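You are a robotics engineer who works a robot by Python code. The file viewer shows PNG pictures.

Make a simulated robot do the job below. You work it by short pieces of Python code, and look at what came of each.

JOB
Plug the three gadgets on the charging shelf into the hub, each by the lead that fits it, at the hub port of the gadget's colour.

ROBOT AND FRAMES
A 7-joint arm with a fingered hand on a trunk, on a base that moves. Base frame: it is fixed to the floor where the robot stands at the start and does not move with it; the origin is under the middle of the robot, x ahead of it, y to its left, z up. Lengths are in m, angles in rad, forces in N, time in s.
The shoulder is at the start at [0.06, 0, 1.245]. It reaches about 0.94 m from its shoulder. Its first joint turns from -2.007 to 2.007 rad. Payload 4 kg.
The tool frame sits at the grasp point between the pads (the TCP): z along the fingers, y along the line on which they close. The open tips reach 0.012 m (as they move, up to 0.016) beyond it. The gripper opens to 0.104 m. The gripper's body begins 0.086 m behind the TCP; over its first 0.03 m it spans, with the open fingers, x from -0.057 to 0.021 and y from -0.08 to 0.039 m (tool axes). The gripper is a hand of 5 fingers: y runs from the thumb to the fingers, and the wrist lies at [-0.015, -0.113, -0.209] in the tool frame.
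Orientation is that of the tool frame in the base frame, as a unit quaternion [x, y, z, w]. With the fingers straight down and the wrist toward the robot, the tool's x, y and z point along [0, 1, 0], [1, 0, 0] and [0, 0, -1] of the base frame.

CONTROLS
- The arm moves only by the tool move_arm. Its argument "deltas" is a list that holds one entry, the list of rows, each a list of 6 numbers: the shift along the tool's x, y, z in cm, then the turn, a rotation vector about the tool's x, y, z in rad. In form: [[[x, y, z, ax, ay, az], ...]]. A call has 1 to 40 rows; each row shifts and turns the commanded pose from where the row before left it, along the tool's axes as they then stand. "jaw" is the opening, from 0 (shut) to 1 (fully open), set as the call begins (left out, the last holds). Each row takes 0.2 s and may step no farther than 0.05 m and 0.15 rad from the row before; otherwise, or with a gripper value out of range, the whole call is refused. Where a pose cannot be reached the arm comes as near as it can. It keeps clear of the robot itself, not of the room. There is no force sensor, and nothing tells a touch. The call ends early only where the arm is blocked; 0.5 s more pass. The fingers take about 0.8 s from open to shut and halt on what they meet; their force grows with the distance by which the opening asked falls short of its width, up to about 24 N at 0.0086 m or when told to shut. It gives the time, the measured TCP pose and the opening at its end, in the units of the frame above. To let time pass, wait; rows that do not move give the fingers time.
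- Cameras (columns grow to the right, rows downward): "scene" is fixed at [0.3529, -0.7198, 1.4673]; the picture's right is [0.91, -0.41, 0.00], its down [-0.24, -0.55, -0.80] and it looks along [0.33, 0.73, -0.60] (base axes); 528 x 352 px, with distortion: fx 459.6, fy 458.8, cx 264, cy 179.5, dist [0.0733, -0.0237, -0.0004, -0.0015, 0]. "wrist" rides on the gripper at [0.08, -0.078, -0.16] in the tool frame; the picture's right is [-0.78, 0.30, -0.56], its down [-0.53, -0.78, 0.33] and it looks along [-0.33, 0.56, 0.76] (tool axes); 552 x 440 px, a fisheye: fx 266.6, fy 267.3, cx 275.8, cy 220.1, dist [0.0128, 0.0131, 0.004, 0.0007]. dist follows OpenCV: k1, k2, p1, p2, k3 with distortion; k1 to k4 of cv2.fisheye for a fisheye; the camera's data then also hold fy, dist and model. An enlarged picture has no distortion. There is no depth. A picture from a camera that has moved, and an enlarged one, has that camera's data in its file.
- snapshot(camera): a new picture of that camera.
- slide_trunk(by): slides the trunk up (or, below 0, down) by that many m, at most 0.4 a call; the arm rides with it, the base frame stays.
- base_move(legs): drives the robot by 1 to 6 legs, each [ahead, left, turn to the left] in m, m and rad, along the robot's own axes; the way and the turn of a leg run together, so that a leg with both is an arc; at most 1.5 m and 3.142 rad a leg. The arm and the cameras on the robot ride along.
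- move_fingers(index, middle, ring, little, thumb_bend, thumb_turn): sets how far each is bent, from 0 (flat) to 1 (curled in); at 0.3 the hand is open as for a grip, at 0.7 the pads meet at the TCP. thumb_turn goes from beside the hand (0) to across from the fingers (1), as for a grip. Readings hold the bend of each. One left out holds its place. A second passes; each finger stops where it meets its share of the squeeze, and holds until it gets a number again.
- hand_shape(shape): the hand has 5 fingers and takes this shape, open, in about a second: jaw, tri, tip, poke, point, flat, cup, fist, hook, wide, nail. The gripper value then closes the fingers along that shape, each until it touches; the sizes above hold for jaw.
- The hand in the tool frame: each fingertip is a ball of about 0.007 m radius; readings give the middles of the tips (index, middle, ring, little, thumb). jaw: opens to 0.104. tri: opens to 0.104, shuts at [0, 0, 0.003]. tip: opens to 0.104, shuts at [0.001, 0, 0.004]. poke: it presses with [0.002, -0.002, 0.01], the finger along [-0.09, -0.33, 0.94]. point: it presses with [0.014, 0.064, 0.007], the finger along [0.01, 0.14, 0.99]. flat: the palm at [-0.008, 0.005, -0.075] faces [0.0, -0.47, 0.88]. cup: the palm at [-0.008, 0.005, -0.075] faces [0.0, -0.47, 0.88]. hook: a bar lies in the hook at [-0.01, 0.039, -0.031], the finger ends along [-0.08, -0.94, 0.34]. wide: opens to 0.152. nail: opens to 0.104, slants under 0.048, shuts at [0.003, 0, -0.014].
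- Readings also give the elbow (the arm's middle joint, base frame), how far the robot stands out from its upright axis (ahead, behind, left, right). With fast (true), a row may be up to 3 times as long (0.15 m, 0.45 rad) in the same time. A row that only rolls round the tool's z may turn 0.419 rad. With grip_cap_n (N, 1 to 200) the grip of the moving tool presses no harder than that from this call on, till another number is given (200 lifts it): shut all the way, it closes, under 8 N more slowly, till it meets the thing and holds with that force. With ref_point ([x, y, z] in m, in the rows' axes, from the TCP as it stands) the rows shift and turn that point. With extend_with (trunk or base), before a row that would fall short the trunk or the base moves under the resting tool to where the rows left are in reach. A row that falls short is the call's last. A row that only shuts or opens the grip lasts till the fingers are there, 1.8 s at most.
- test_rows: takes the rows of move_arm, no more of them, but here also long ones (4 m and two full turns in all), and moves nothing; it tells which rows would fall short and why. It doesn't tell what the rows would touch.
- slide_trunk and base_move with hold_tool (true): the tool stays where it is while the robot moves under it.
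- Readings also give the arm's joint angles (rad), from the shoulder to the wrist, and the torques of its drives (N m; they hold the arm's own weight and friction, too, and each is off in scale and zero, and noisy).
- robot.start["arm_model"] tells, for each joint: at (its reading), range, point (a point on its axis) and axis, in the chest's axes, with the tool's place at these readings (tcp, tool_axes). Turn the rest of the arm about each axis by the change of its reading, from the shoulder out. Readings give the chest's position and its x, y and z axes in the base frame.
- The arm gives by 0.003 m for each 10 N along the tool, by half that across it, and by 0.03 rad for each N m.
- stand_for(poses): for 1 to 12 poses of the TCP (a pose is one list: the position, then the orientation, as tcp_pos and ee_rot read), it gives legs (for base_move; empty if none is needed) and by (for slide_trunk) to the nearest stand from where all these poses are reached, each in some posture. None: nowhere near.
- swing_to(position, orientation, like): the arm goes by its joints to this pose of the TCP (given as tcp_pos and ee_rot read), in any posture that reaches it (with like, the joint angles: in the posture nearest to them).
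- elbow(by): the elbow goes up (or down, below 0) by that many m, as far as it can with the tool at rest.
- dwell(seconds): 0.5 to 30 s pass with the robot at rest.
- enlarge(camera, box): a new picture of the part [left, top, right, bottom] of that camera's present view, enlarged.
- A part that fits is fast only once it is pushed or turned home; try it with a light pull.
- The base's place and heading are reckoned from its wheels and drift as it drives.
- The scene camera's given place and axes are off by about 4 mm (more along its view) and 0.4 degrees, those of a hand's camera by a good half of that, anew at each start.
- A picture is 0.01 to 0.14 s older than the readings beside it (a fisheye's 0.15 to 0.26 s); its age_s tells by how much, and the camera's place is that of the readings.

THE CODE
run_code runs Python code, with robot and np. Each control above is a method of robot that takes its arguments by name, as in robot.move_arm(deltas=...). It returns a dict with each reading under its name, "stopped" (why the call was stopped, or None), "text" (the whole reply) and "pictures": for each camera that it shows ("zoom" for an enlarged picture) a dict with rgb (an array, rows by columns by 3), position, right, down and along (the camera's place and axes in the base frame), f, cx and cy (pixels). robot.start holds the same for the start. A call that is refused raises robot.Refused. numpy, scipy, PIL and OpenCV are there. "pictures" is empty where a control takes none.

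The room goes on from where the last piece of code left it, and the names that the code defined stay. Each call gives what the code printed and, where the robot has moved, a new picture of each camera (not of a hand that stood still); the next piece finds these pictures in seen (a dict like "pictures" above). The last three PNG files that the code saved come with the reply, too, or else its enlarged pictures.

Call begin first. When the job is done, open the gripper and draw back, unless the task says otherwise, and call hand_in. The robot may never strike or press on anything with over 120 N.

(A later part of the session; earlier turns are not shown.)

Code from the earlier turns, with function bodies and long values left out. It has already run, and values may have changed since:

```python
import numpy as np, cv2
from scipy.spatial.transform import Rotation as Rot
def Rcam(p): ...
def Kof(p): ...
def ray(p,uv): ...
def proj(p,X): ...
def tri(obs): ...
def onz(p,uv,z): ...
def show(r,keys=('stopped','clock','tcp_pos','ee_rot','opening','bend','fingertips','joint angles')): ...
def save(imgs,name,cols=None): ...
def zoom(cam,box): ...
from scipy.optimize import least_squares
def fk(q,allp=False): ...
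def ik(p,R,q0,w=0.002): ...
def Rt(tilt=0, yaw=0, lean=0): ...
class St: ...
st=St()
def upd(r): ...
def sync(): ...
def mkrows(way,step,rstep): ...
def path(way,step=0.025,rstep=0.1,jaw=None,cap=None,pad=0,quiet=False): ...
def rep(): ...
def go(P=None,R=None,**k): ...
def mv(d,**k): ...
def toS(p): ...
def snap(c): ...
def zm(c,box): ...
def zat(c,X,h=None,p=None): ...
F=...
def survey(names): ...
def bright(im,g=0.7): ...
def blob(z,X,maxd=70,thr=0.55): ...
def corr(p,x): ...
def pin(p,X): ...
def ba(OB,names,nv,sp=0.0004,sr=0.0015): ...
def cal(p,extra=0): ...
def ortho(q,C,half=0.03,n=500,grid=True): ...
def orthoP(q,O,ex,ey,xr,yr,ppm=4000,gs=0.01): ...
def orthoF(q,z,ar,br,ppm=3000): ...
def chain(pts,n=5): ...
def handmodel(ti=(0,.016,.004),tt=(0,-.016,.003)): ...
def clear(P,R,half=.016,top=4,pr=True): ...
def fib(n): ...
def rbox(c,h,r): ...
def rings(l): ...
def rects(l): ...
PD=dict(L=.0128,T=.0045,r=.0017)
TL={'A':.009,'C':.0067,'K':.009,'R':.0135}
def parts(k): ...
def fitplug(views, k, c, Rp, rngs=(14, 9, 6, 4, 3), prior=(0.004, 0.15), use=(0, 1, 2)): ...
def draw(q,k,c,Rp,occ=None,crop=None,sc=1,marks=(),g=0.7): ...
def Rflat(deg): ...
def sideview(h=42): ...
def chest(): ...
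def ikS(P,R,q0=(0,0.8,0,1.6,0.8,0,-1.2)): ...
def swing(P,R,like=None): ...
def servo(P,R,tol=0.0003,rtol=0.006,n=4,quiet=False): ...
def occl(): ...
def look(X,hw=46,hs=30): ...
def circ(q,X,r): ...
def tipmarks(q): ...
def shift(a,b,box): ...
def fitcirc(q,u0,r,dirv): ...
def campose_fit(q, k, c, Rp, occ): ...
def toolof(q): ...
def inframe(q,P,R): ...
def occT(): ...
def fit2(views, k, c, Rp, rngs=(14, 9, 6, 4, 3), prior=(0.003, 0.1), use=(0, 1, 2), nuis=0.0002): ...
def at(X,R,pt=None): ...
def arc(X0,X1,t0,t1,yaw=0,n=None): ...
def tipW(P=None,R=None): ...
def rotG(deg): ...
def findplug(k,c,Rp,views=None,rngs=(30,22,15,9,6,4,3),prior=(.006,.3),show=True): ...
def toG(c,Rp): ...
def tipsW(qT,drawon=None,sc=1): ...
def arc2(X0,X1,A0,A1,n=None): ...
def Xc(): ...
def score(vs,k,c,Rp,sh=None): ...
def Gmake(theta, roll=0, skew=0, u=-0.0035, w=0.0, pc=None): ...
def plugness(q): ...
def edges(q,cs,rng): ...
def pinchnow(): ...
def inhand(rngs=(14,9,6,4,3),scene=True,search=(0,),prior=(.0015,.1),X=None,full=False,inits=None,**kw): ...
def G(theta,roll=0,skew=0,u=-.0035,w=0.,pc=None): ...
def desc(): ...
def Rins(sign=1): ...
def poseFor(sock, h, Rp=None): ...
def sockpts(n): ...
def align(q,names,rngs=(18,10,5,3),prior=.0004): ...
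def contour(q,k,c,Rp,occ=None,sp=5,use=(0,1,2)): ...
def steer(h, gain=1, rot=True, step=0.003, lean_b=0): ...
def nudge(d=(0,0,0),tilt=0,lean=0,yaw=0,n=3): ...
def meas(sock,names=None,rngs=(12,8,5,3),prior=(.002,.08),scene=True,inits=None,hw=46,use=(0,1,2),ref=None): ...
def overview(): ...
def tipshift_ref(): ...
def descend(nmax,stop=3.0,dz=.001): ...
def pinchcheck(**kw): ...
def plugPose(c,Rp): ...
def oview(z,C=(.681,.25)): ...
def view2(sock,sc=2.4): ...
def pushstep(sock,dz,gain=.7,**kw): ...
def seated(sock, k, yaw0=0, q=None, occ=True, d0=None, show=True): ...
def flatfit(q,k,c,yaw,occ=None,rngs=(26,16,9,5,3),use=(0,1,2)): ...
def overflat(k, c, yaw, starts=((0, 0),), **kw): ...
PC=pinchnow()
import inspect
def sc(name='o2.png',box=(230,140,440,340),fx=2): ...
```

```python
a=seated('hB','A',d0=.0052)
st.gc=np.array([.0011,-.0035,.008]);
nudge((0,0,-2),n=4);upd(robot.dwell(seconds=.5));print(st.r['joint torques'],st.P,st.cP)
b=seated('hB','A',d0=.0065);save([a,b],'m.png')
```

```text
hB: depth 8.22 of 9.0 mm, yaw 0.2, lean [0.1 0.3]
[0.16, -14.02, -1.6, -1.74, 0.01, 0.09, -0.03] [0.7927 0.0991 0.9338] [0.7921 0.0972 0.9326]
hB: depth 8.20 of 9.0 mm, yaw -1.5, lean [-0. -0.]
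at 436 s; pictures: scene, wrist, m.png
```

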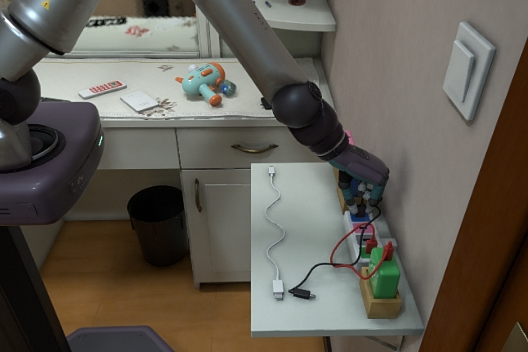

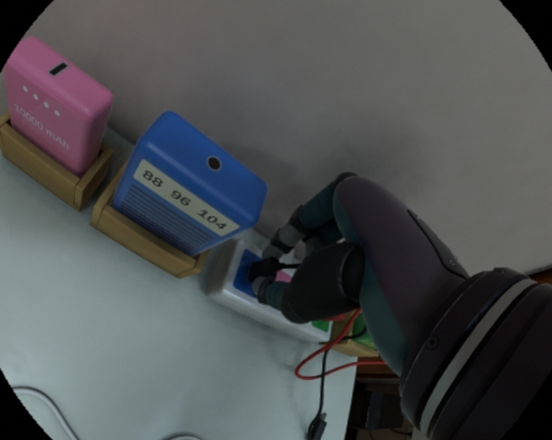

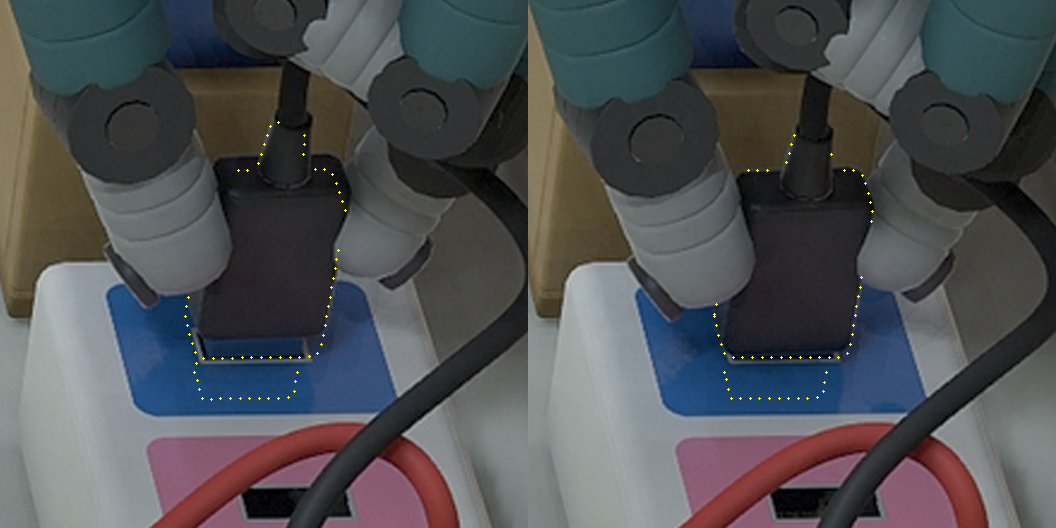

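```python
nudge((0,0,-2),n=4);upd(robot.dwell(seconds=.5));print(st.r['joint torques'],st.P,st.cP)
a=seated('hB','A')
nudge((0,0,-1.5),n=3);upd(robot.dwell(seconds=.5));print(st.r['joint torques'],st.P,st.cP)
b=seated('hB','A');save([a,b],'m.png')
```

```text
[0.31, -13.75, -1.47, -1.81, -0.04, 0.08, 0.0] [0.7942 0.0987 0.9317] [0.7921 0.0972 0.9306]
hB: depth 11.42 of 9.0 mm, yaw 1.2, lean [0. 0.]
[0.09, -12.0, -0.98, -0.47, -0.24, 0.13, -0.01] [0.794  0.0988 0.9313] [0.7921 0.0972 0.9291]
hB: depth 11.37 of 9.0 mm, yaw 0.7, lean [-0. -0.]
at 439 s; pictures: scene, wrist, m.png
```

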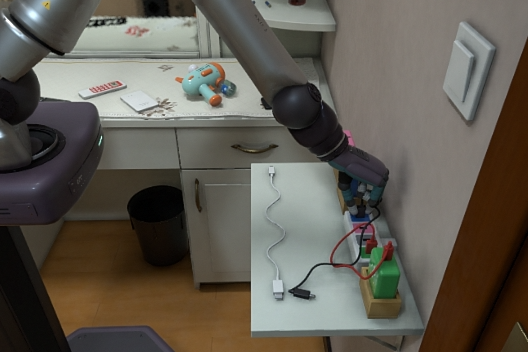

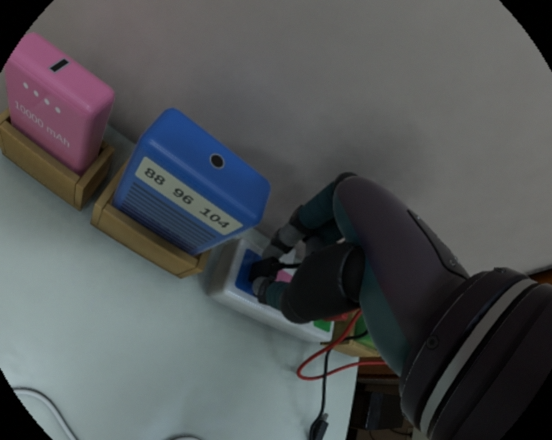

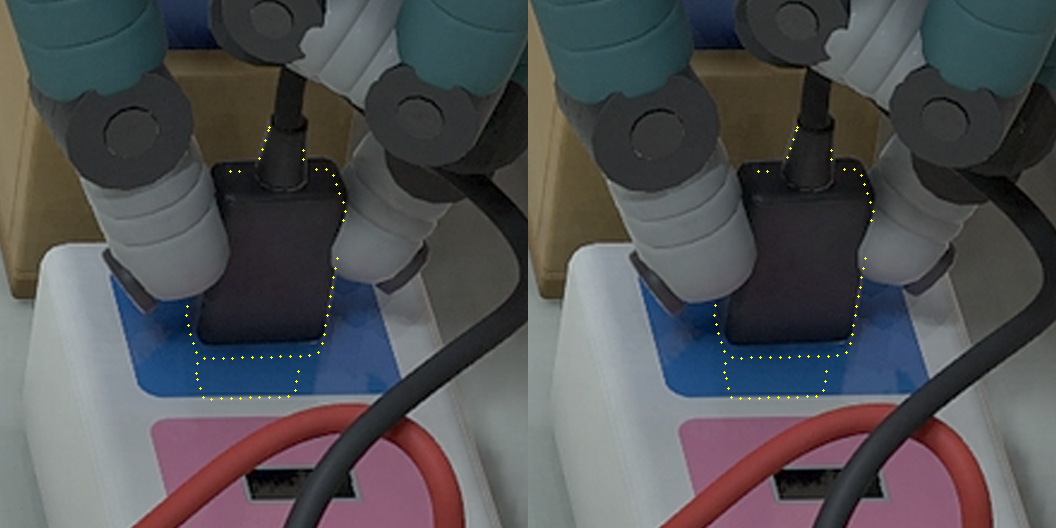

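```python
def seated2(sock,k,yaw0=0,d0=None,occ=True,rngs=(3,2.5,2)):
    q=cal(zat('scene',F[sock]+[0,0,.012],30));o=occl() if occ else None;zm_=st.zmin;st.zmin=None;Lt=PD['L']+TL[k]
    def pose(x):
        R=Rot.from_rotvec([x[2],x[3],0]).as_matrix()@Rflat(np.degrees(x[1]))@Rins();return F[sock]+R[:,0]*(x[0]-Lt),R
    x=np.array([TL[k] if d0 is None else d0,np.radians(yaw0),0,0]);x0=x.copy()
    for rng in rngs:
        cs=contour(q,k,*pose(x),o,use=(0,2));e,wt=edges(q,cs,rng);p3=np.array([s[0] for s in cs]);nn=np.array([s[2] for s in cs])
        def f(x):
            c,R=pose(x);r=((pin(q,c+p3@R.T)-e)*nn).sum(1)*wt;return np.r_[np.sign(r)*np.sqrt(np.log1p(r*r)),(x-x0)/[.005,.2,.008,.008]]
        x=least_squares(f,x,x_scale=[1e-3,.03,.01,.01]).x
    print(f'{sock}: depth {1000*x[0]:.2f} of {1000*TL[k]:.1f} mm, yaw {np.degrees(x[1]):.1f}, lean {np.degrees(x[2:]).round(1)}');im=draw(q,k,*pose(x),o,sc=2.4,crop=110);st.zmin=zm_;return im
a=seated2('hB','A')
nudge((0,0,5),n=5);upd(robot.dwell(seconds=.5));print(st.r['joint torques'],st.P,st.cP);b=seated2('hB','A')
nudge((0,0,2.5),n=3);upd(robot.dwell(seconds=.5));print(st.r['joint torques'],st.P,st.cP);c=seated2('hB','A');save([a,b,c],'m.png')
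```

```text
hB: depth 10.71 of 9.0 mm, yaw -7.7, lean [-0.  -0.1]
[0.14, -16.99, -2.22, -3.53, 0.2, -0.05, 0.03] [0.7936 0.0979 0.9319] [0.7921 0.0972 0.9341]
hB: depth 11.02 of 9.0 mm, yaw 0.4, lean [0. 0.]
[0.02, -20.08, -2.95, -5.11, 0.46, -0.14, 0.02] [0.7938 0.0978 0.9342] [0.7921 0.0972 0.9366]
hB: depth 10.17 of 9.0 mm, yaw -2.2, lean [-0.  0.]
at 442 s; pictures: scene, wrist, m.png
```

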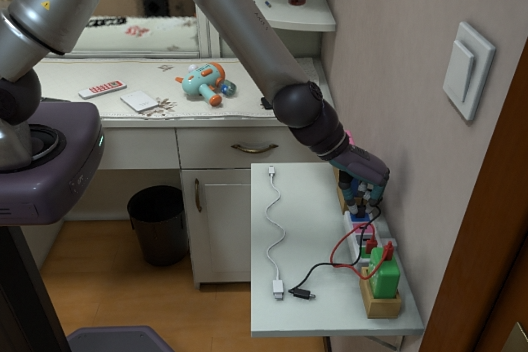

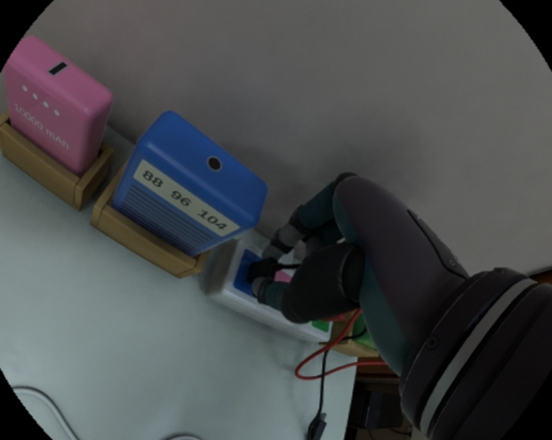

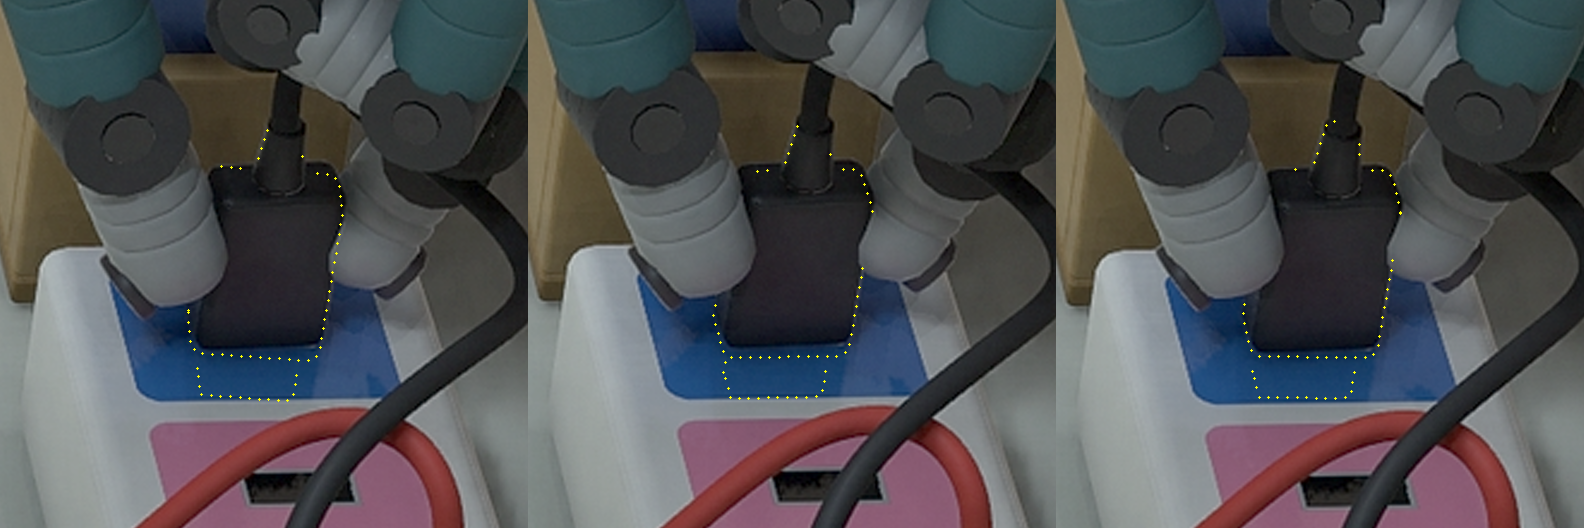

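```python
nudge((0,0,-3.5),n=4);go(jaw=.27,pad=4,quiet=True);st.zmin=None
mv([0,0,.03],step=.005,quiet=True);mv([-.01,0,.04],step=.01,pad=1)
upd(robot.dwell(seconds=1))
a=seated2('hB','A',occ=False,d0=.0085);b=seated2('hG','A',occ=False);save([a,b],'m.png');sc()
```

```text
P [0.7825 0.0957 1.0007] err mm [ 0.4 -1.5 -2.4] rot deg [0.11 0.14 0.1 ] open 0.0293 q [0.021, 0.583, 0.04, 1.794, -1.168, 0.164, 1.126]
hB: depth 9.81 of 9.0 mm, yaw 2.6, lean [-0.   0.2]
hG: depth 9.48 of 9.0 mm, yaw -2.2, lean [0.  0.2]
at 450 s; pictures: scene, wrist, m.png, o2.png
```

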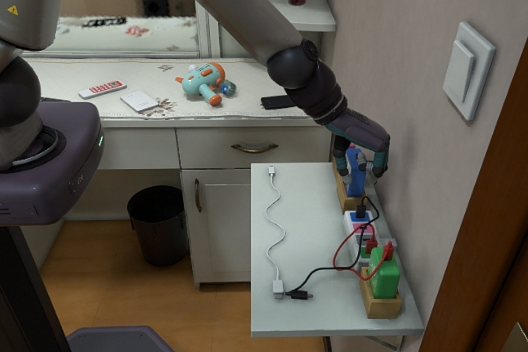

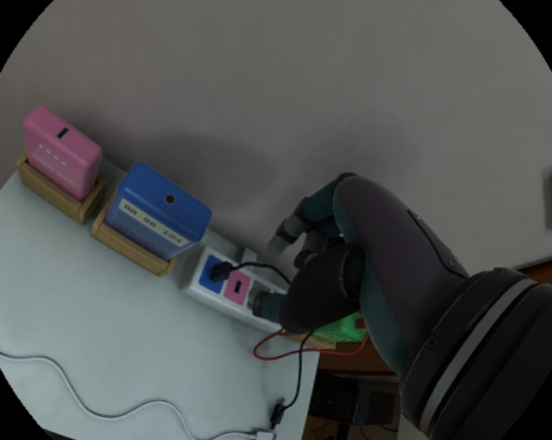

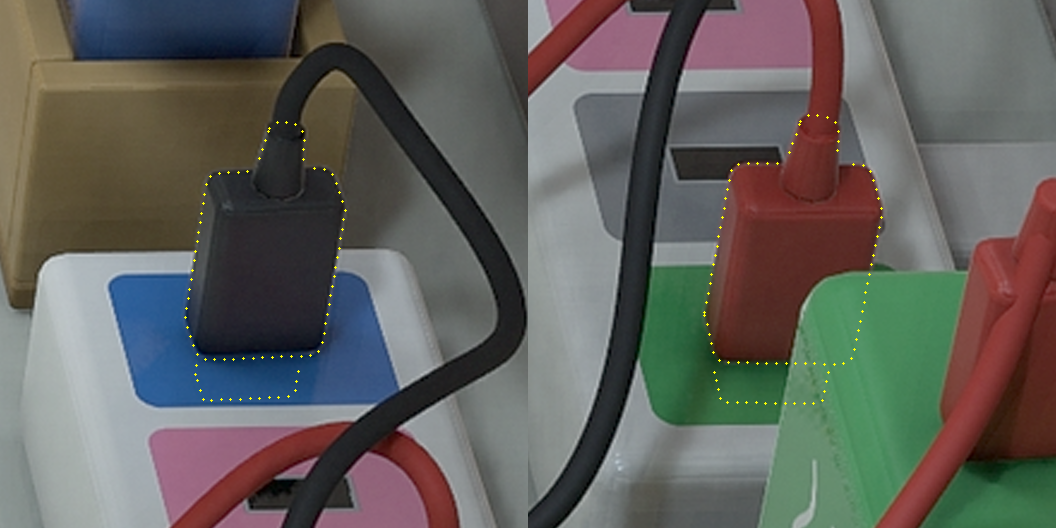

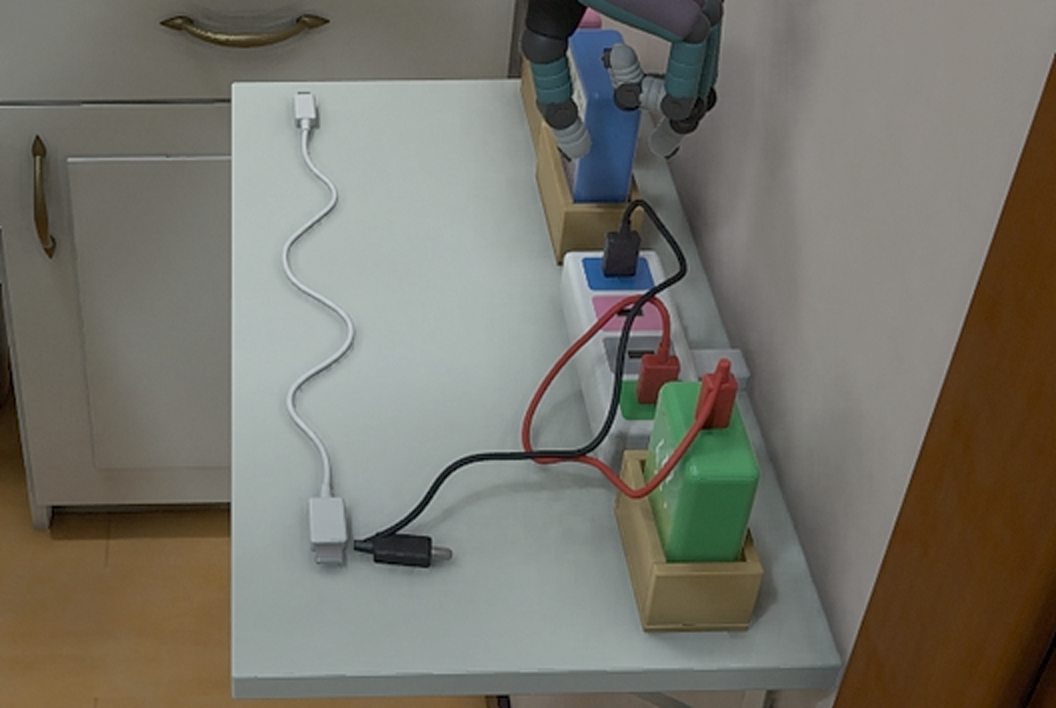

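```python
mv([-.03,0,.05],step=.015,quiet=True)
go([.69,-.03,1.0],Rt(0),step=.02,pad=2);upd(robot.dwell(seconds=.5));print(st.r['elbow'],st.r.get('chest'))
X=np.array([.66,-.045,.885])
qw=cal(zat('wrist',X,46));qs=cal(zat('scene',X,32))
save([bright(qw['rgb']),bright(qs['rgb'])],'m.png')
save([ortho(qw,[.66,-.045,.8885],.04,800)],'m2.png')
```

```text
P [ 0.6913 -0.0311  0.9983] err mm [ 1.3 -1.1 -1.7] rot deg [-0.16 -0.03 -0.2 ] open 0.0293 q [1.012, 0.604, 0.745, 1.969, -0.845, 0.148, 0.321]
[0.2786, -0.1858, 1.4554] None
at 454 s; pictures: scene, wrist, m.png, m2.png
```

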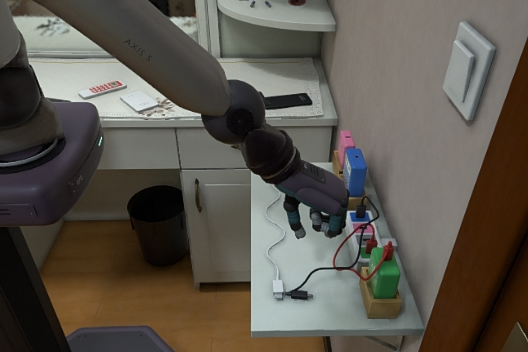

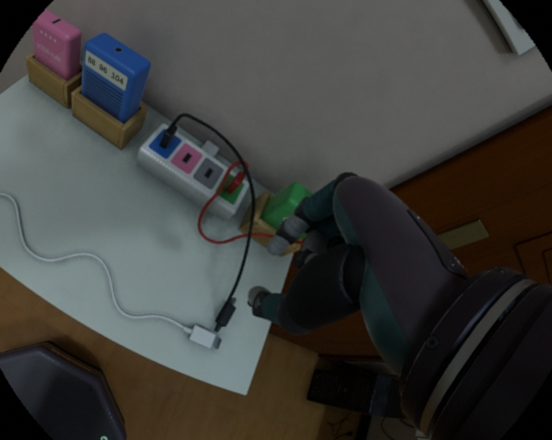

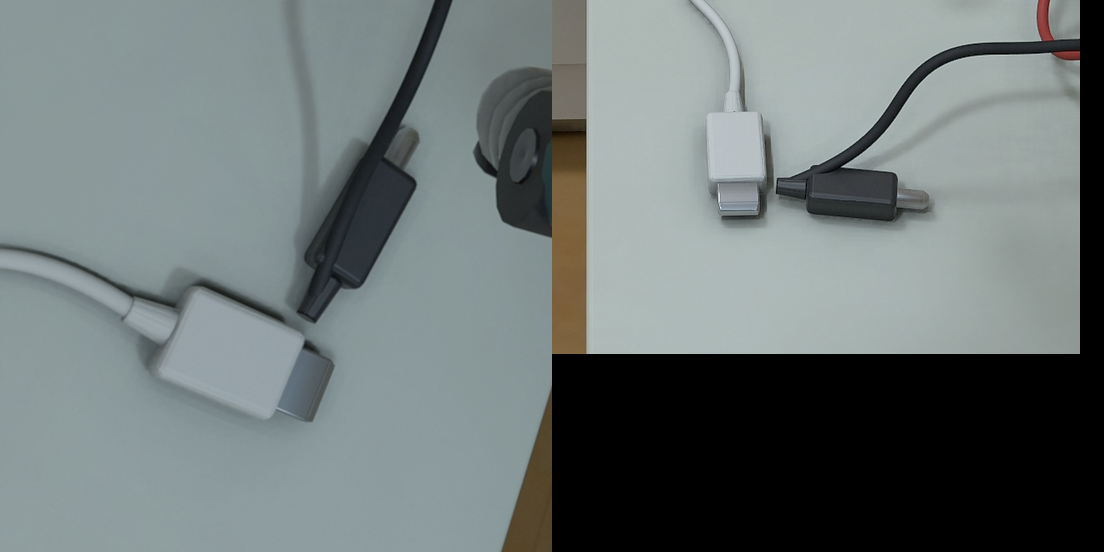

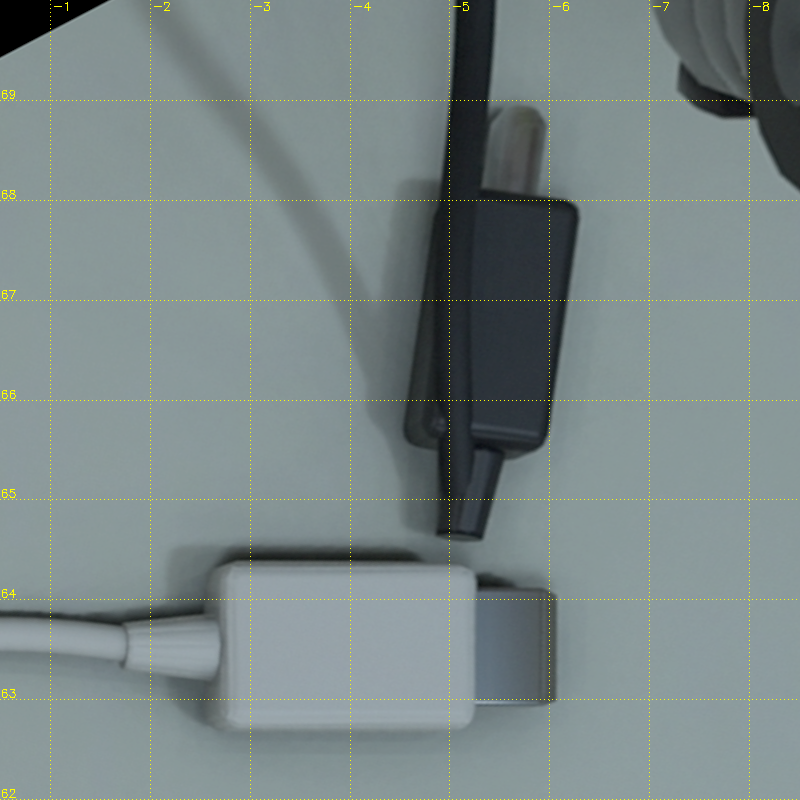

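```python
qs2=cal(zm('scene',[270,185,420,320]));qw2=cal(zm('wrist',[130,100,300,350]))
print(qs2['rgb'].shape,qw2['rgb'].shape)
def grid(im,s=50):
    im=im.copy()
    for x in range(0,im.shape[1],s): im[::5,x]=(255,255,0);cv2.putText(im,str(x),(x+1,10),0,.35,(255,255,0))
    for y in range(0,im.shape[0],s): im[y,::5]=(255,255,0);cv2.putText(im,str(y),(0,y-2),0,.35,(255,255,0))
    return im
up=lambda im,f=2:cv2.resize(im,None,fx=f,fy=f,interpolation=cv2.INTER_CUBIC)
save([grid(up(bright(qs2['rgb'])),100),grid(up(bright(qw2['rgb'])),100)],'m.png')
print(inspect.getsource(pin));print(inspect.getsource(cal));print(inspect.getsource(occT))
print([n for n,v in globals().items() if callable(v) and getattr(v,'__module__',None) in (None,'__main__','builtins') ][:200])
```

```text
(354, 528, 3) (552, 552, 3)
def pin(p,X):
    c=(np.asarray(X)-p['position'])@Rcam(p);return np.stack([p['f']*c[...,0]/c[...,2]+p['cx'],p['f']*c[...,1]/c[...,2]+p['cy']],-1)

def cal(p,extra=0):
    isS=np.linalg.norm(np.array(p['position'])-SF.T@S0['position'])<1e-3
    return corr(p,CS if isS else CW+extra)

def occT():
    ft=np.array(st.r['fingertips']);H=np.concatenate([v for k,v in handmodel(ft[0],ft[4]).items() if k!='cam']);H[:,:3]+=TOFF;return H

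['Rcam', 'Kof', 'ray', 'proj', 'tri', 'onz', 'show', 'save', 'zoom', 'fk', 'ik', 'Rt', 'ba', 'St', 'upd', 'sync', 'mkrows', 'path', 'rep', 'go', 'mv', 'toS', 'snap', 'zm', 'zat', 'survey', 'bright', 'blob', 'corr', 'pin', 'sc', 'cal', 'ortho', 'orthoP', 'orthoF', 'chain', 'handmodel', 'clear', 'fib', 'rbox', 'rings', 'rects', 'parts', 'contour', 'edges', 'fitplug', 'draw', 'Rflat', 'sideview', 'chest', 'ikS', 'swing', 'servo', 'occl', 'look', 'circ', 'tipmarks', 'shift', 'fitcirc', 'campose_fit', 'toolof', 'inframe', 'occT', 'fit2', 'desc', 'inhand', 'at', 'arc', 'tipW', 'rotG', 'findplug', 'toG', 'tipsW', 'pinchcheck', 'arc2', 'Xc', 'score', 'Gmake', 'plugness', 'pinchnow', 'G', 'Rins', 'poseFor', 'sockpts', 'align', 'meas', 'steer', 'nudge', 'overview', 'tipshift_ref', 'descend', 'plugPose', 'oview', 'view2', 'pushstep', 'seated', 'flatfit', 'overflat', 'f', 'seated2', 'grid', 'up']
at 454 s; pictures: none, as the robot has not moved
```

```python
save([grid(up(bright(qs2['rgb'])),100)],'m.png');save([grid(up(bright(qw2['rgb'])),100)],'m2.png')
```

```text
at 454 s; pictures: m.png, m2.png
```

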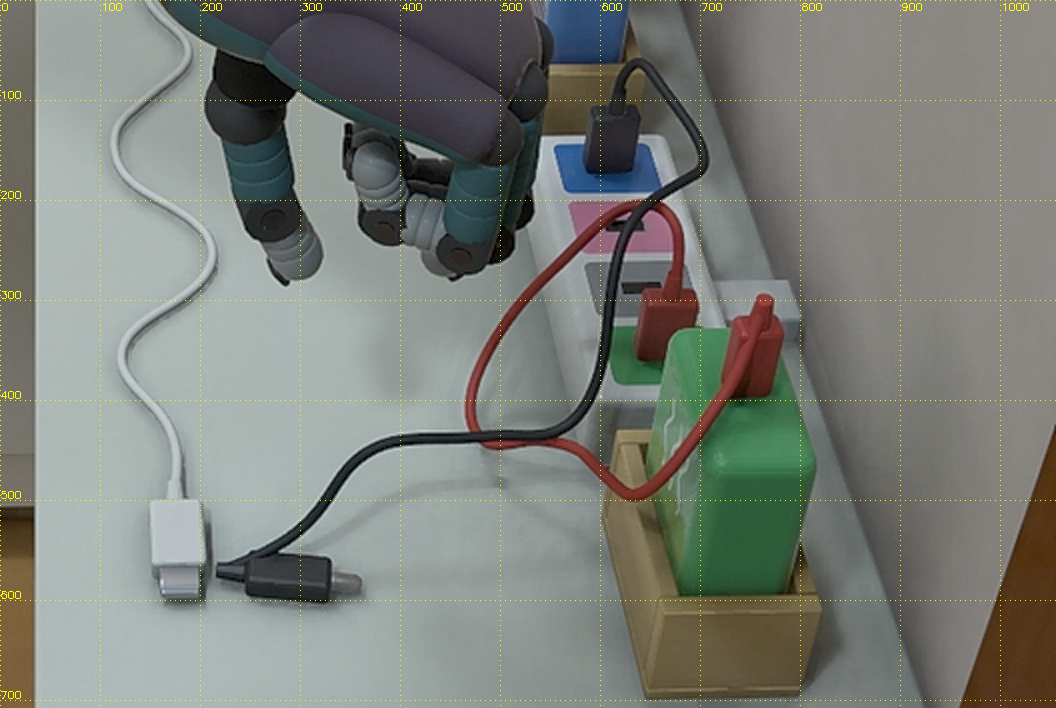

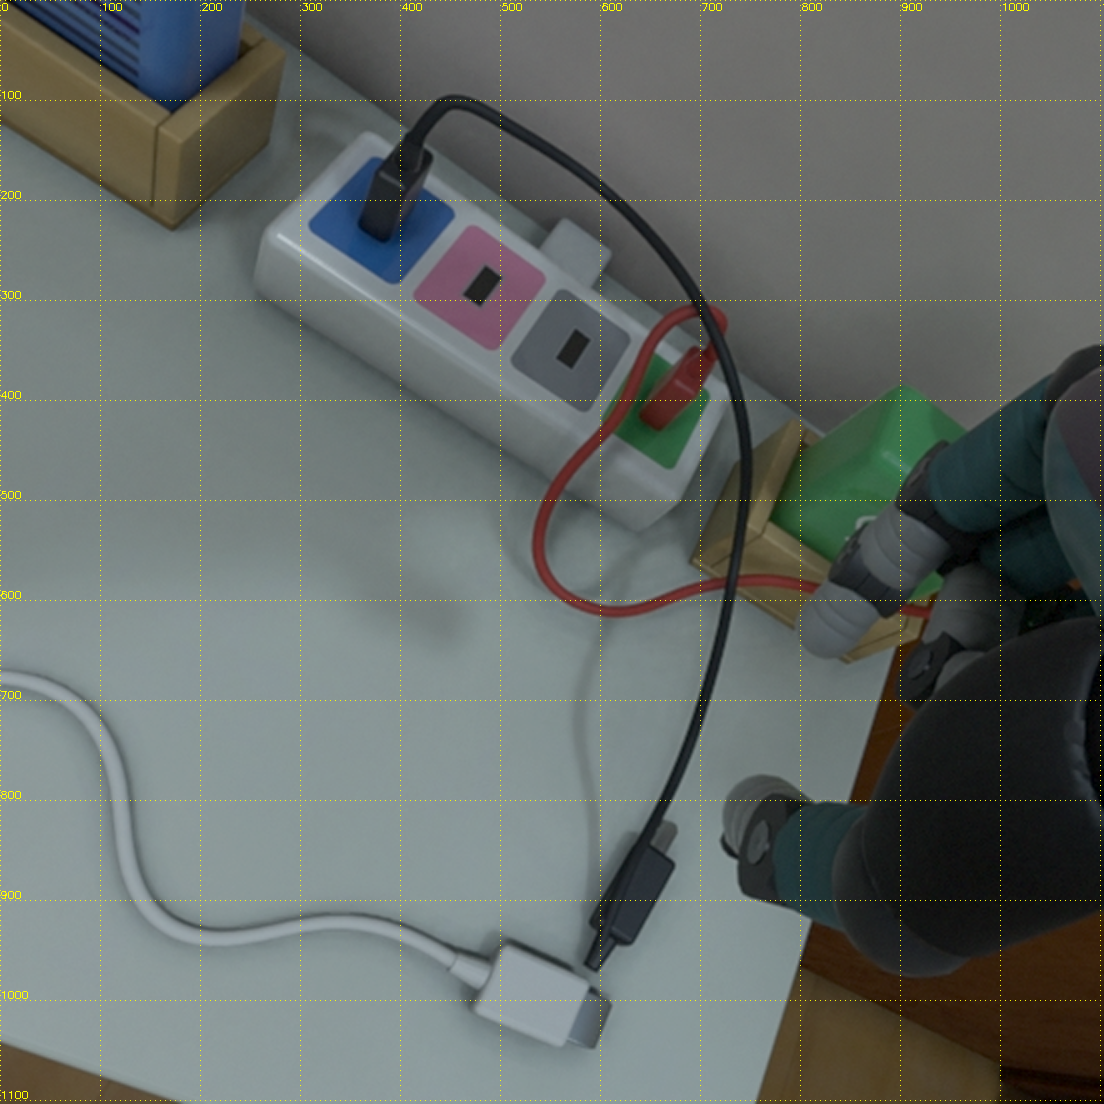

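```python
from scipy.interpolate import splprep,splev
def dens(p,n=200):
    p=np.array(p,float)/2-.25;t,_=splprep(p.T,s=0,k=3);return np.array(splev(np.linspace(0,1,n),t)).T
def curve3(q1,p1,q2,p2,n=160):
    r1=[ray(q1,u) for u in dens(p1,n)];r2=[ray(q2,u) for u in dens(p2,n)];o1,o2=r1[0][0],r2[0][0];d1=np.array([r[1] for r in r1]);d2=np.array([r[1] for r in r2])
    nn=np.cross(d1[:,None],d2[None]);C=np.abs(nn@(o2-o1))/np.linalg.norm(nn,axis=2)
    Dm=np.full((n+1,n+1),1e9);Dm[0,0]=0;bk={}
    for i in range(n):
        for j in range(n):
            c=[Dm[i,j],Dm[i,j+1]+.0004,Dm[i+1,j]+.0004];k=int(np.argmin(c));Dm[i+1,j+1]=c[k]+C[i,j];bk[i,j]=k
    i=j=n-1;out=[]
    while i>=0 and j>=0:
        s=np.linalg.lstsq(np.c_[d1[i],-d2[j]],o2-o1,rcond=None)[0];out.append((o1+s[0]*d1[i]+o2+s[1]*d2[j])/2);k=bk[i,j];i-=k!=2;j-=k!=1
    return np.array(out[::-1])
bs=[(619,88),(626,68),(640,62),(660,80),(690,125),(703,155),(695,175),(660,195),(630,222),(614,270),(607,330),(598,385),(580,418),(545,434),(480,437),(420,438),(380,447),(345,475),(320,510),(290,538),(250,560),(220,570)]
bw=[(416,138),(432,113),(455,101),(490,113),(560,155),(620,205),(670,262),(705,312),(733,380),(746,450),(743,520),(730,600),(705,700),(675,785),(645,845),(615,905),(592,965)]
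CB=curve3(qs2,bs,qw2,bw);print(CB[::10].round(3));print('len',np.linalg.norm(np.diff(CB[::8],axis=0),axis=1).sum())
rs=[(676,270),(678,240),(668,213),(645,205),(610,213),(570,245),(520,300),(485,355),(470,405),(480,437),(510,445),(550,443),(580,455),(605,480),(630,494),(660,482),(700,425)]
rw=[(710,352),(721,330),(715,315),(695,311),(665,325),(640,365),(620,412),(585,452),(550,500),(538,550),(560,592),(610,611),(660,602),(720,584),(770,582),(830,592),(930,612)]
CR=curve3(qs2,rs,qw2,rw);print(CR[::12].round(3))
st.k='K';st.col='black';cc,y,s=flatfit(qw,'K',[.668,-.054,.8843],-6);print(cc,y,s)
st.col='white';cA,yA,s=flatfit(qw,'A',[.6356,-.040,.8843],-90);print(cA,yA,s)
```

```text
[[ 0.79   0.097  0.948]
 [ 0.796  0.091  0.963]
 [ 0.803  0.077  0.959]
 [ 0.809  0.062  0.954]
 [ 0.804  0.045  0.957]
 [ 0.792  0.029  0.963]
 [ 0.779  0.015  0.969]
 [ 0.77   0.002  0.966]
 [ 0.766 -0.01   0.954]
 [ 0.764 -0.02   0.941]
 [ 0.76  -0.028  0.927]
 [ 0.745 -0.034  0.922]
 [ 0.728 -0.036  0.924]
 [ 0.712 -0.038  0.926]
 [ 0.696 -0.04   0.924]
 [ 0.683 -0.043  0.913]
 [ 0.674 -0.048  0.899]
 [ 0.66  -0.05   0.889]]
len 0.3054729267477544
[[ 0.791  0.009  0.948]
 [ 0.789  0.016  0.962]
 [ 0.778  0.024  0.961]
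 [ 0.765  0.023  0.953]
 [ 0.756  0.021  0.941]
 [ 0.748  0.022  0.924]
 [ 0.74   0.02   0.908]
 [ 0.732  0.011  0.897]
 [ 0.731 -0.005  0.894]
 [ 0.737 -0.019  0.901]
 [ 0.746 -0.029  0.912]
 [ 0.752 -0.041  0.922]
 [ 0.757 -0.056  0.929]
 [ 0.758 -0.071  0.939]
 [ 0.76  -0.082  0.95 ]
 [ 0.765 -0.079  0.956]]
[ 0.6684 -0.0556  0.8843] -8.2614807600711 0.8380076892659859
[ 0.6357 -0.0401  0.8843] -90.32233123025091 0.8466571437724848
at 454 s; pictures: none, as the robot has not moved
```

```python
cK=cc.copy();yK=y
Rg=Rt(-57,yK+90);Xg=cK+Rflat(yK)@[-.0045,0,.0028]
print(chest(),st.r['joint angles'],{k:v for k,v in st.r.items() if k not in('pictures','text')})
print([ (j['range']) for j in robot.start['arm_model']['joints']] if 'joints' in robot.start['arm_model'] else robot.start['arm_model'].keys())
def test(way):
    rows=mkrows(way,.2,.45);print(robot.test_rows(deltas=[[r[0] for r in rows]])['text'])
Rh=Rt(0,yK+90)
test([(at(Xg+[0,0,.10],Rh),Rh),(at(Xg+[0,0,.06],Rg),Rg),(at(Xg,Rg),Rg)])
for q0 in [st.r['joint angles'],(1.0,1.2,1.0,1.8,-.8,.5,-1),(.5,1.2,1.2,1.8,-1.5,.5,0)]:
    print(ikS(at(Xg,Rg),Rg,q0))
```

```text
[0.1644 0.1089 1.1655] [1.011, 0.602, 0.745, 1.969, -0.845, 0.15, 0.321] {'stopped': None, 'clock': 453.7, 'tcp_pos': [0.6246, -0.2977, 0.9983], 'ee_rot': [0.834, 0.551, -0.001, 0.001], 'opening': 0.0293, 'shape': 'tip', 'bend': [0.59, 0.93, 0.95, 0.96, 0.59, 1.0], 'fingertips': [[-0.0002, 0.021, 0.004], [-0.0091, -0.0038, -0.0475], [-0.0253, -0.0076, -0.0551], [-0.0371, -0.008, -0.0617], [-0.0005, -0.0224, 0.0032]], 'joint angles': [1.011, 0.602, 0.745, 1.969, -0.845, 0.15, 0.321], 'joint torques': [-0.06, -14.81, 2.04, -4.74, 0.0, -0.68, 0.08], 'elbow': [0.2786, -0.1858, 1.4554], 'trunk travel left (down, up)': [-0.746, 0.244], 'robot x, y, heading':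 [0.1901, 0.0362, -0.398], 'stands out': [0.576, 0.276, 0.276, 0.276], 'chest position': [0.1938, 0.0364, 1.1655], 'chest axes': [[0.9205, -0.3908, -0.0011], [0.3908, 0.9205, 0.0002], [0.001, -0.0006, 1.0]]}
dict_keys(['at', 'range', 'point', 'axis', 'slides', 'tcp', 'tool_axes'])
every row is in reach
fingertips at the last pose, as now bent (base frame): [[0.604, -0.289, 0.885], [0.558, -0.291, 0.921], [0.558, -0.295, 0.938], [0.558, -0.296, 0.952], [0.581, -0.326, 0.886]]
(array([ 0.8446,  0.9839,  0.0807,  1.9685, -1.4936, -1.03  , -0.9933]), np.float64(1.708955567724824e-06), array([ 0.4167, -0.1091,  1.3594]))
(array([ 1.0534,  1.0191,  0.3131,  1.9684, -1.6107, -0.8508, -0.9975]), np.float64(6.545252949769448e-05), array([ 0.3705, -0.1502,  1.3491]))
(array([ 0.8445,  0.9839,  0.0806,  1.9685, -1.4936, -1.0301, -0.9933]), np.float64(1.7089179577223335e-06), array([ 0.4167, -0.1091,  1.3594]))
at 454 s; pictures: scene, wrist
```

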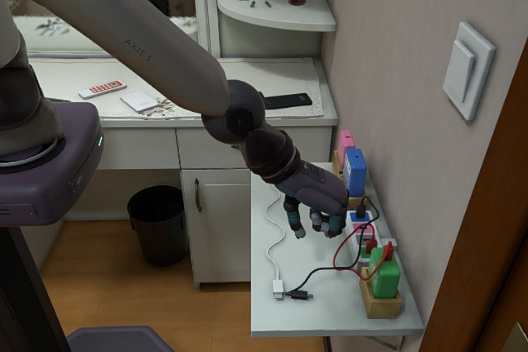

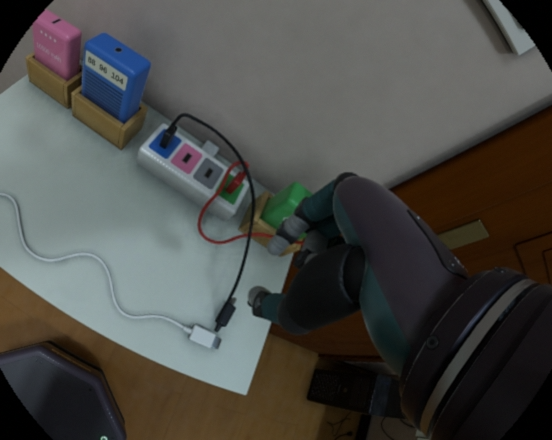

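```python
st.k='K';st.col='black'
path([(at(Xg+[0,0,.11],Rh),Rh),(at(Xg+[-.01,0,.07],Rg),Rg)],jaw=.19,rstep=.12);print(st.r['elbow'])
go(at(Xg+[-.012,0,.025],Rg),Rg,step=.012,pad=1);clear(st.cP,st.cR,.017)
cc,y,tp,im=overflat('K',cK,yK);save([im,bright(zat('scene',Xg,30)['rgb'])],'m.png')
```

```text
P [ 0.6522 -0.0528  0.9573] err mm [ 1.1 -0.3 -2.6] rot deg [ 0.16  0.11 -0.03] open 0.0218 q [1.848, 1.819, 1.445, 2.059, -1.216, 0.579, -1.909]
[0.0339, -0.2512, 1.0822]
P [ 0.6504 -0.0531  0.9117] err mm [ 1.3 -0.7 -3.2] rot deg [ 0.16  0.11 -0.03] open 0.0218 q [1.868, 1.897, 1.353, 2.019, -1.239, 0.555, -2.014]
 clear [(25.5, 'index', 'shelf'), (25.8, 'thumb', 'shelf'), (52.5, 'mid', 'shelf'), (63.0, 'palm', 'shelf')]
plug [ 0.6666 -0.057   0.8843] -7.7 score 0.54 tips in plug [[-15.2, 17.2, 24.7], [-16.2, -16.6, 25.0]] cmd z 0.9149 read z 0.9115
at 461 s; pictures: scene, wrist, m.png
```

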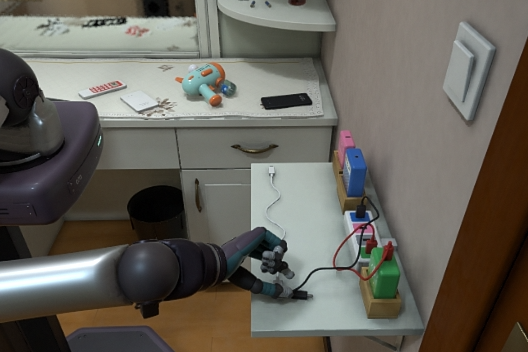

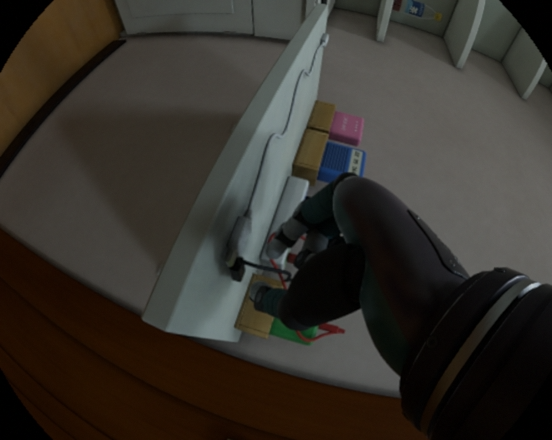

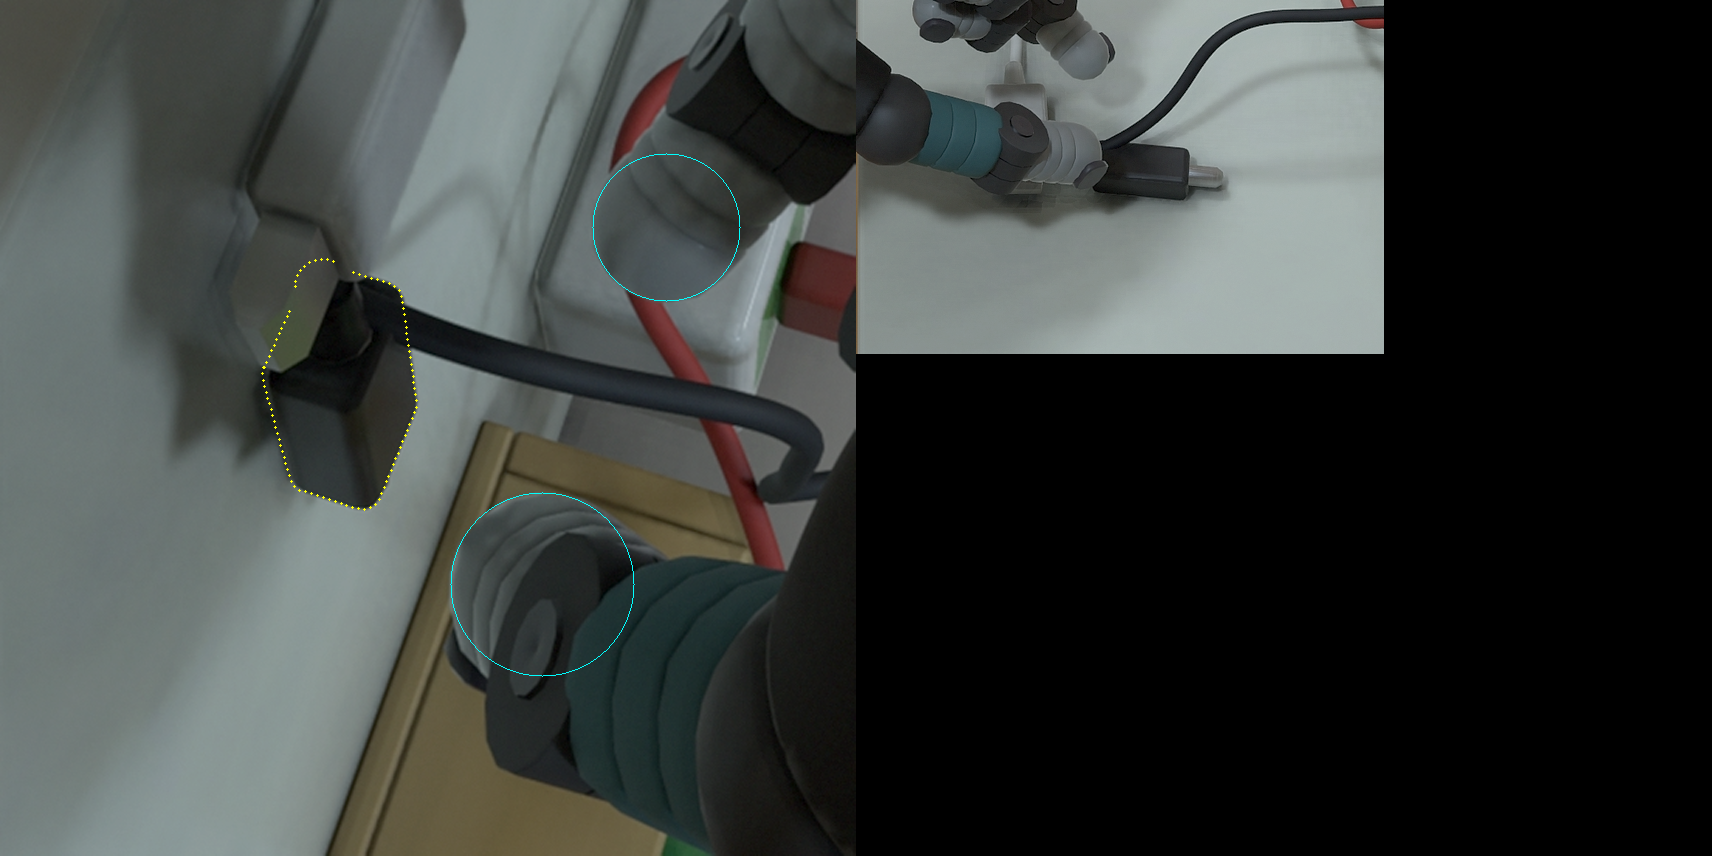

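```python
upd(robot.elbow(by=.22));print(st.r['stopped'],st.r['elbow'],st.r['joint angles']);sync()
go(at(Xg+[-.004,0,.02],Rg),Rg,step=.004,pad=1)
cc,y,tp,im=overflat('K',cK,yK);save([im,bright(zat('scene',Xg,30)['rgb'])],'m.png')
```

```text
None [0.0564, -0.28, 1.1753] [1.745, 1.602, 1.107, 1.991, -0.454, 0.267, -2.663]
P [ 0.6571 -0.0522  0.9105] err mm [-0.   0.3  0.6] rot deg [ 0.2  -0.2  -0.05] open 0.0218 q [1.73, 1.616, 1.11, 1.976, -0.459, 0.265, -2.665]
plug [ 0.6583 -0.0601  0.8843] -4.9 score 0.49 tips in plug [[1.7, 21.6, 20.8], [-0.9, -12.2, 20.9]] cmd z 0.9099 read z 0.9075
at 464 s; pictures: scene, wrist, m.png
```

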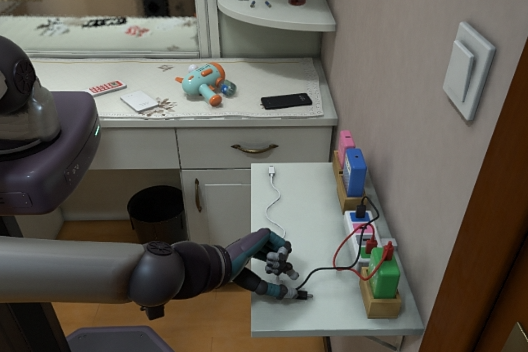

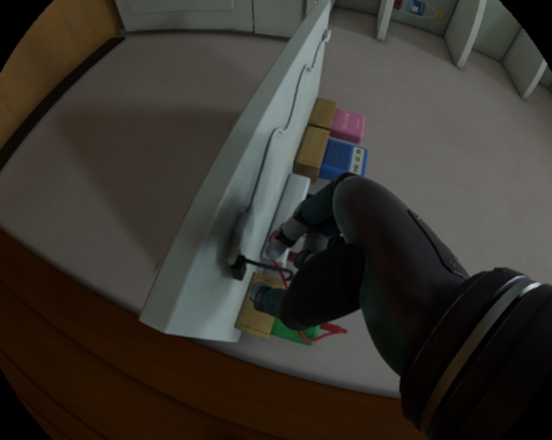

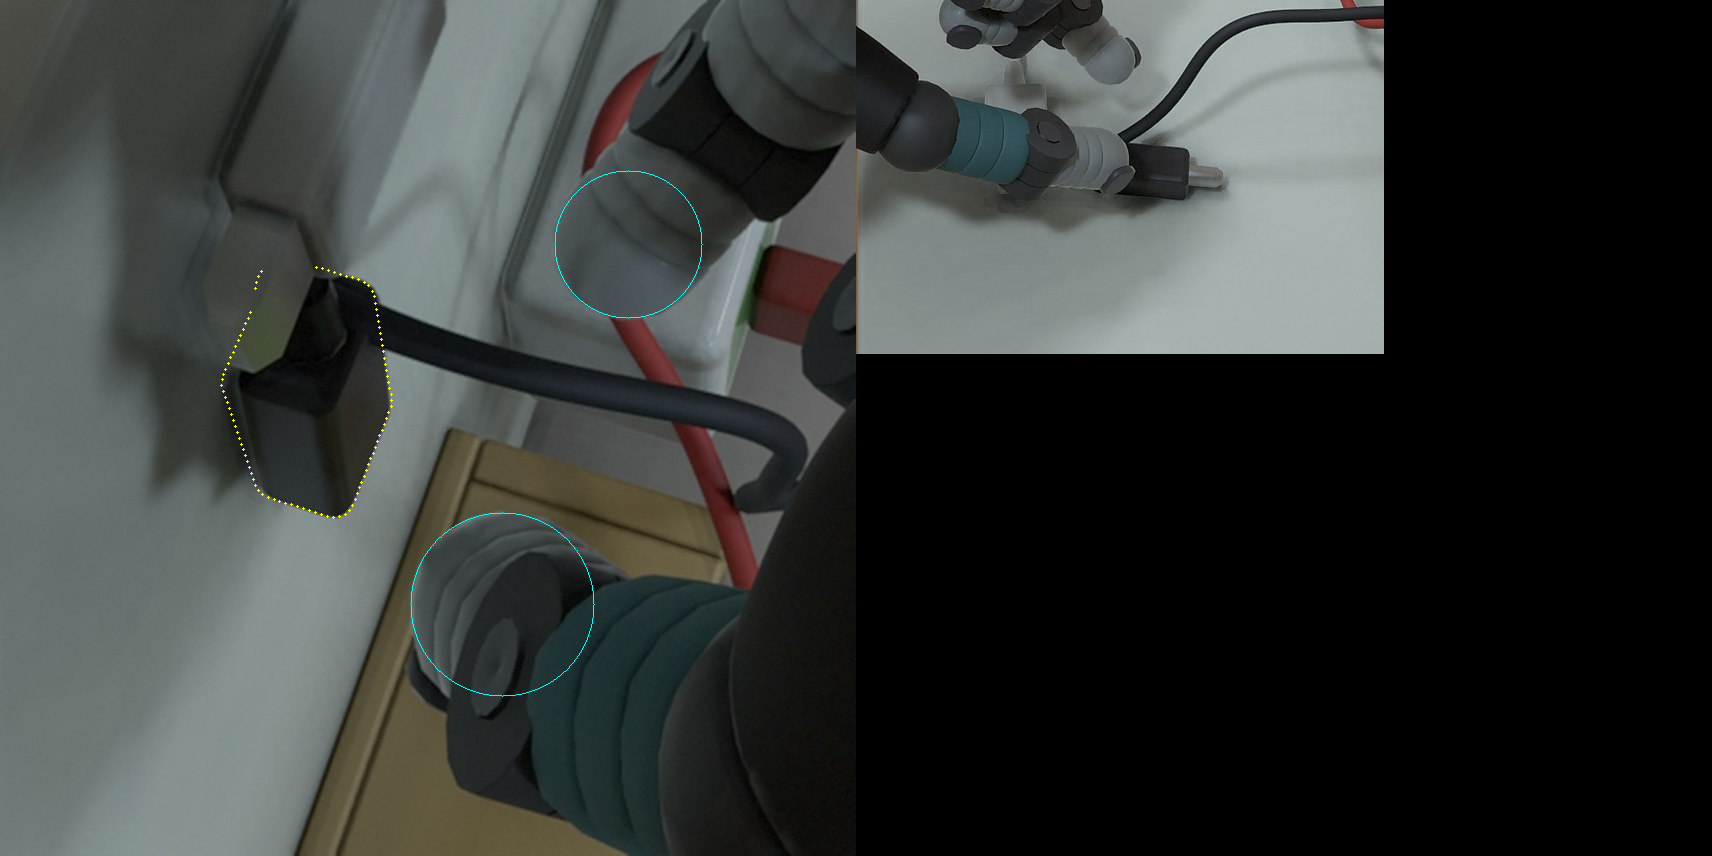

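```python
def relfit(k,c,yaw,rngs=(20,12,7,4,3),sig=.0015,use=(0,1)):
    # plug pose known; find the wrist camera's shift, then the fingertips in the plug's frame
    upd(robot.dwell(seconds=.5));q=cal(zat('wrist',np.array(c)*.6+.4*(st.P+st.R@PC)));P,R=toolof(q);o=occT();o=np.c_[P+o[:,:3]@R.T,o[:,3]];Rp=Rflat(yaw);x=np.zeros(3);c=np.array(c)
    for rng in rngs:
        cs=contour(q,k,c+x,Rp,o,use=use);e,wt=edges(q,cs,rng);p3=np.array([s[0] for s in cs]);nn=np.array([s[2] for s in cs]);fs=max(1,rng/4)
        def f(x):
            r=((pin(q,c+x+p3@Rp.T)-e)*nn).sum(1)*wt;return np.r_[.4*np.sign(r)*fs*np.sqrt(np.log1p((r/fs)**2)),x/sig]
        x=least_squares(f,x,x_scale=1e-3).x
    im=draw(q,k,c+x,Rp,None,sc=1.55);T=P+tipsW(inframe(q,P,R),im,1.55)@R.T;tp=(T-c-x)@Rp
    print('shift',(1000*x).round(1),'tips in plug',(1000*tp).round(1).tolist(),'cmd',(1000*(Xc()-c)@Rp).round(1));return tp.mean(0),im
go(at(Xg+[0,0,.009],Rg),Rg,step=.003,pad=1)
tp,im=relfit('K',cK,yK);save([im,up(bright(zat('scene',Xg,30)['rgb']),1.6)],'m.png')
```

```text
P [ 0.6621 -0.0524  0.8987] err mm [ 1.   0.  -0.2] rot deg [ 0.21 -0.3  -0.04] open 0.0218 q [1.717, 1.644, 1.1, 1.953, -0.471, 0.26, -2.677]
shift [ 0.6 -1.3 -1.7] tips in plug [[-6.8, 18.8, 11.9], [-7.4, -15.1, 12.3]] cmd [-4.5 -0.  11.8]
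at 465 s; pictures: scene, wrist, m.png
```

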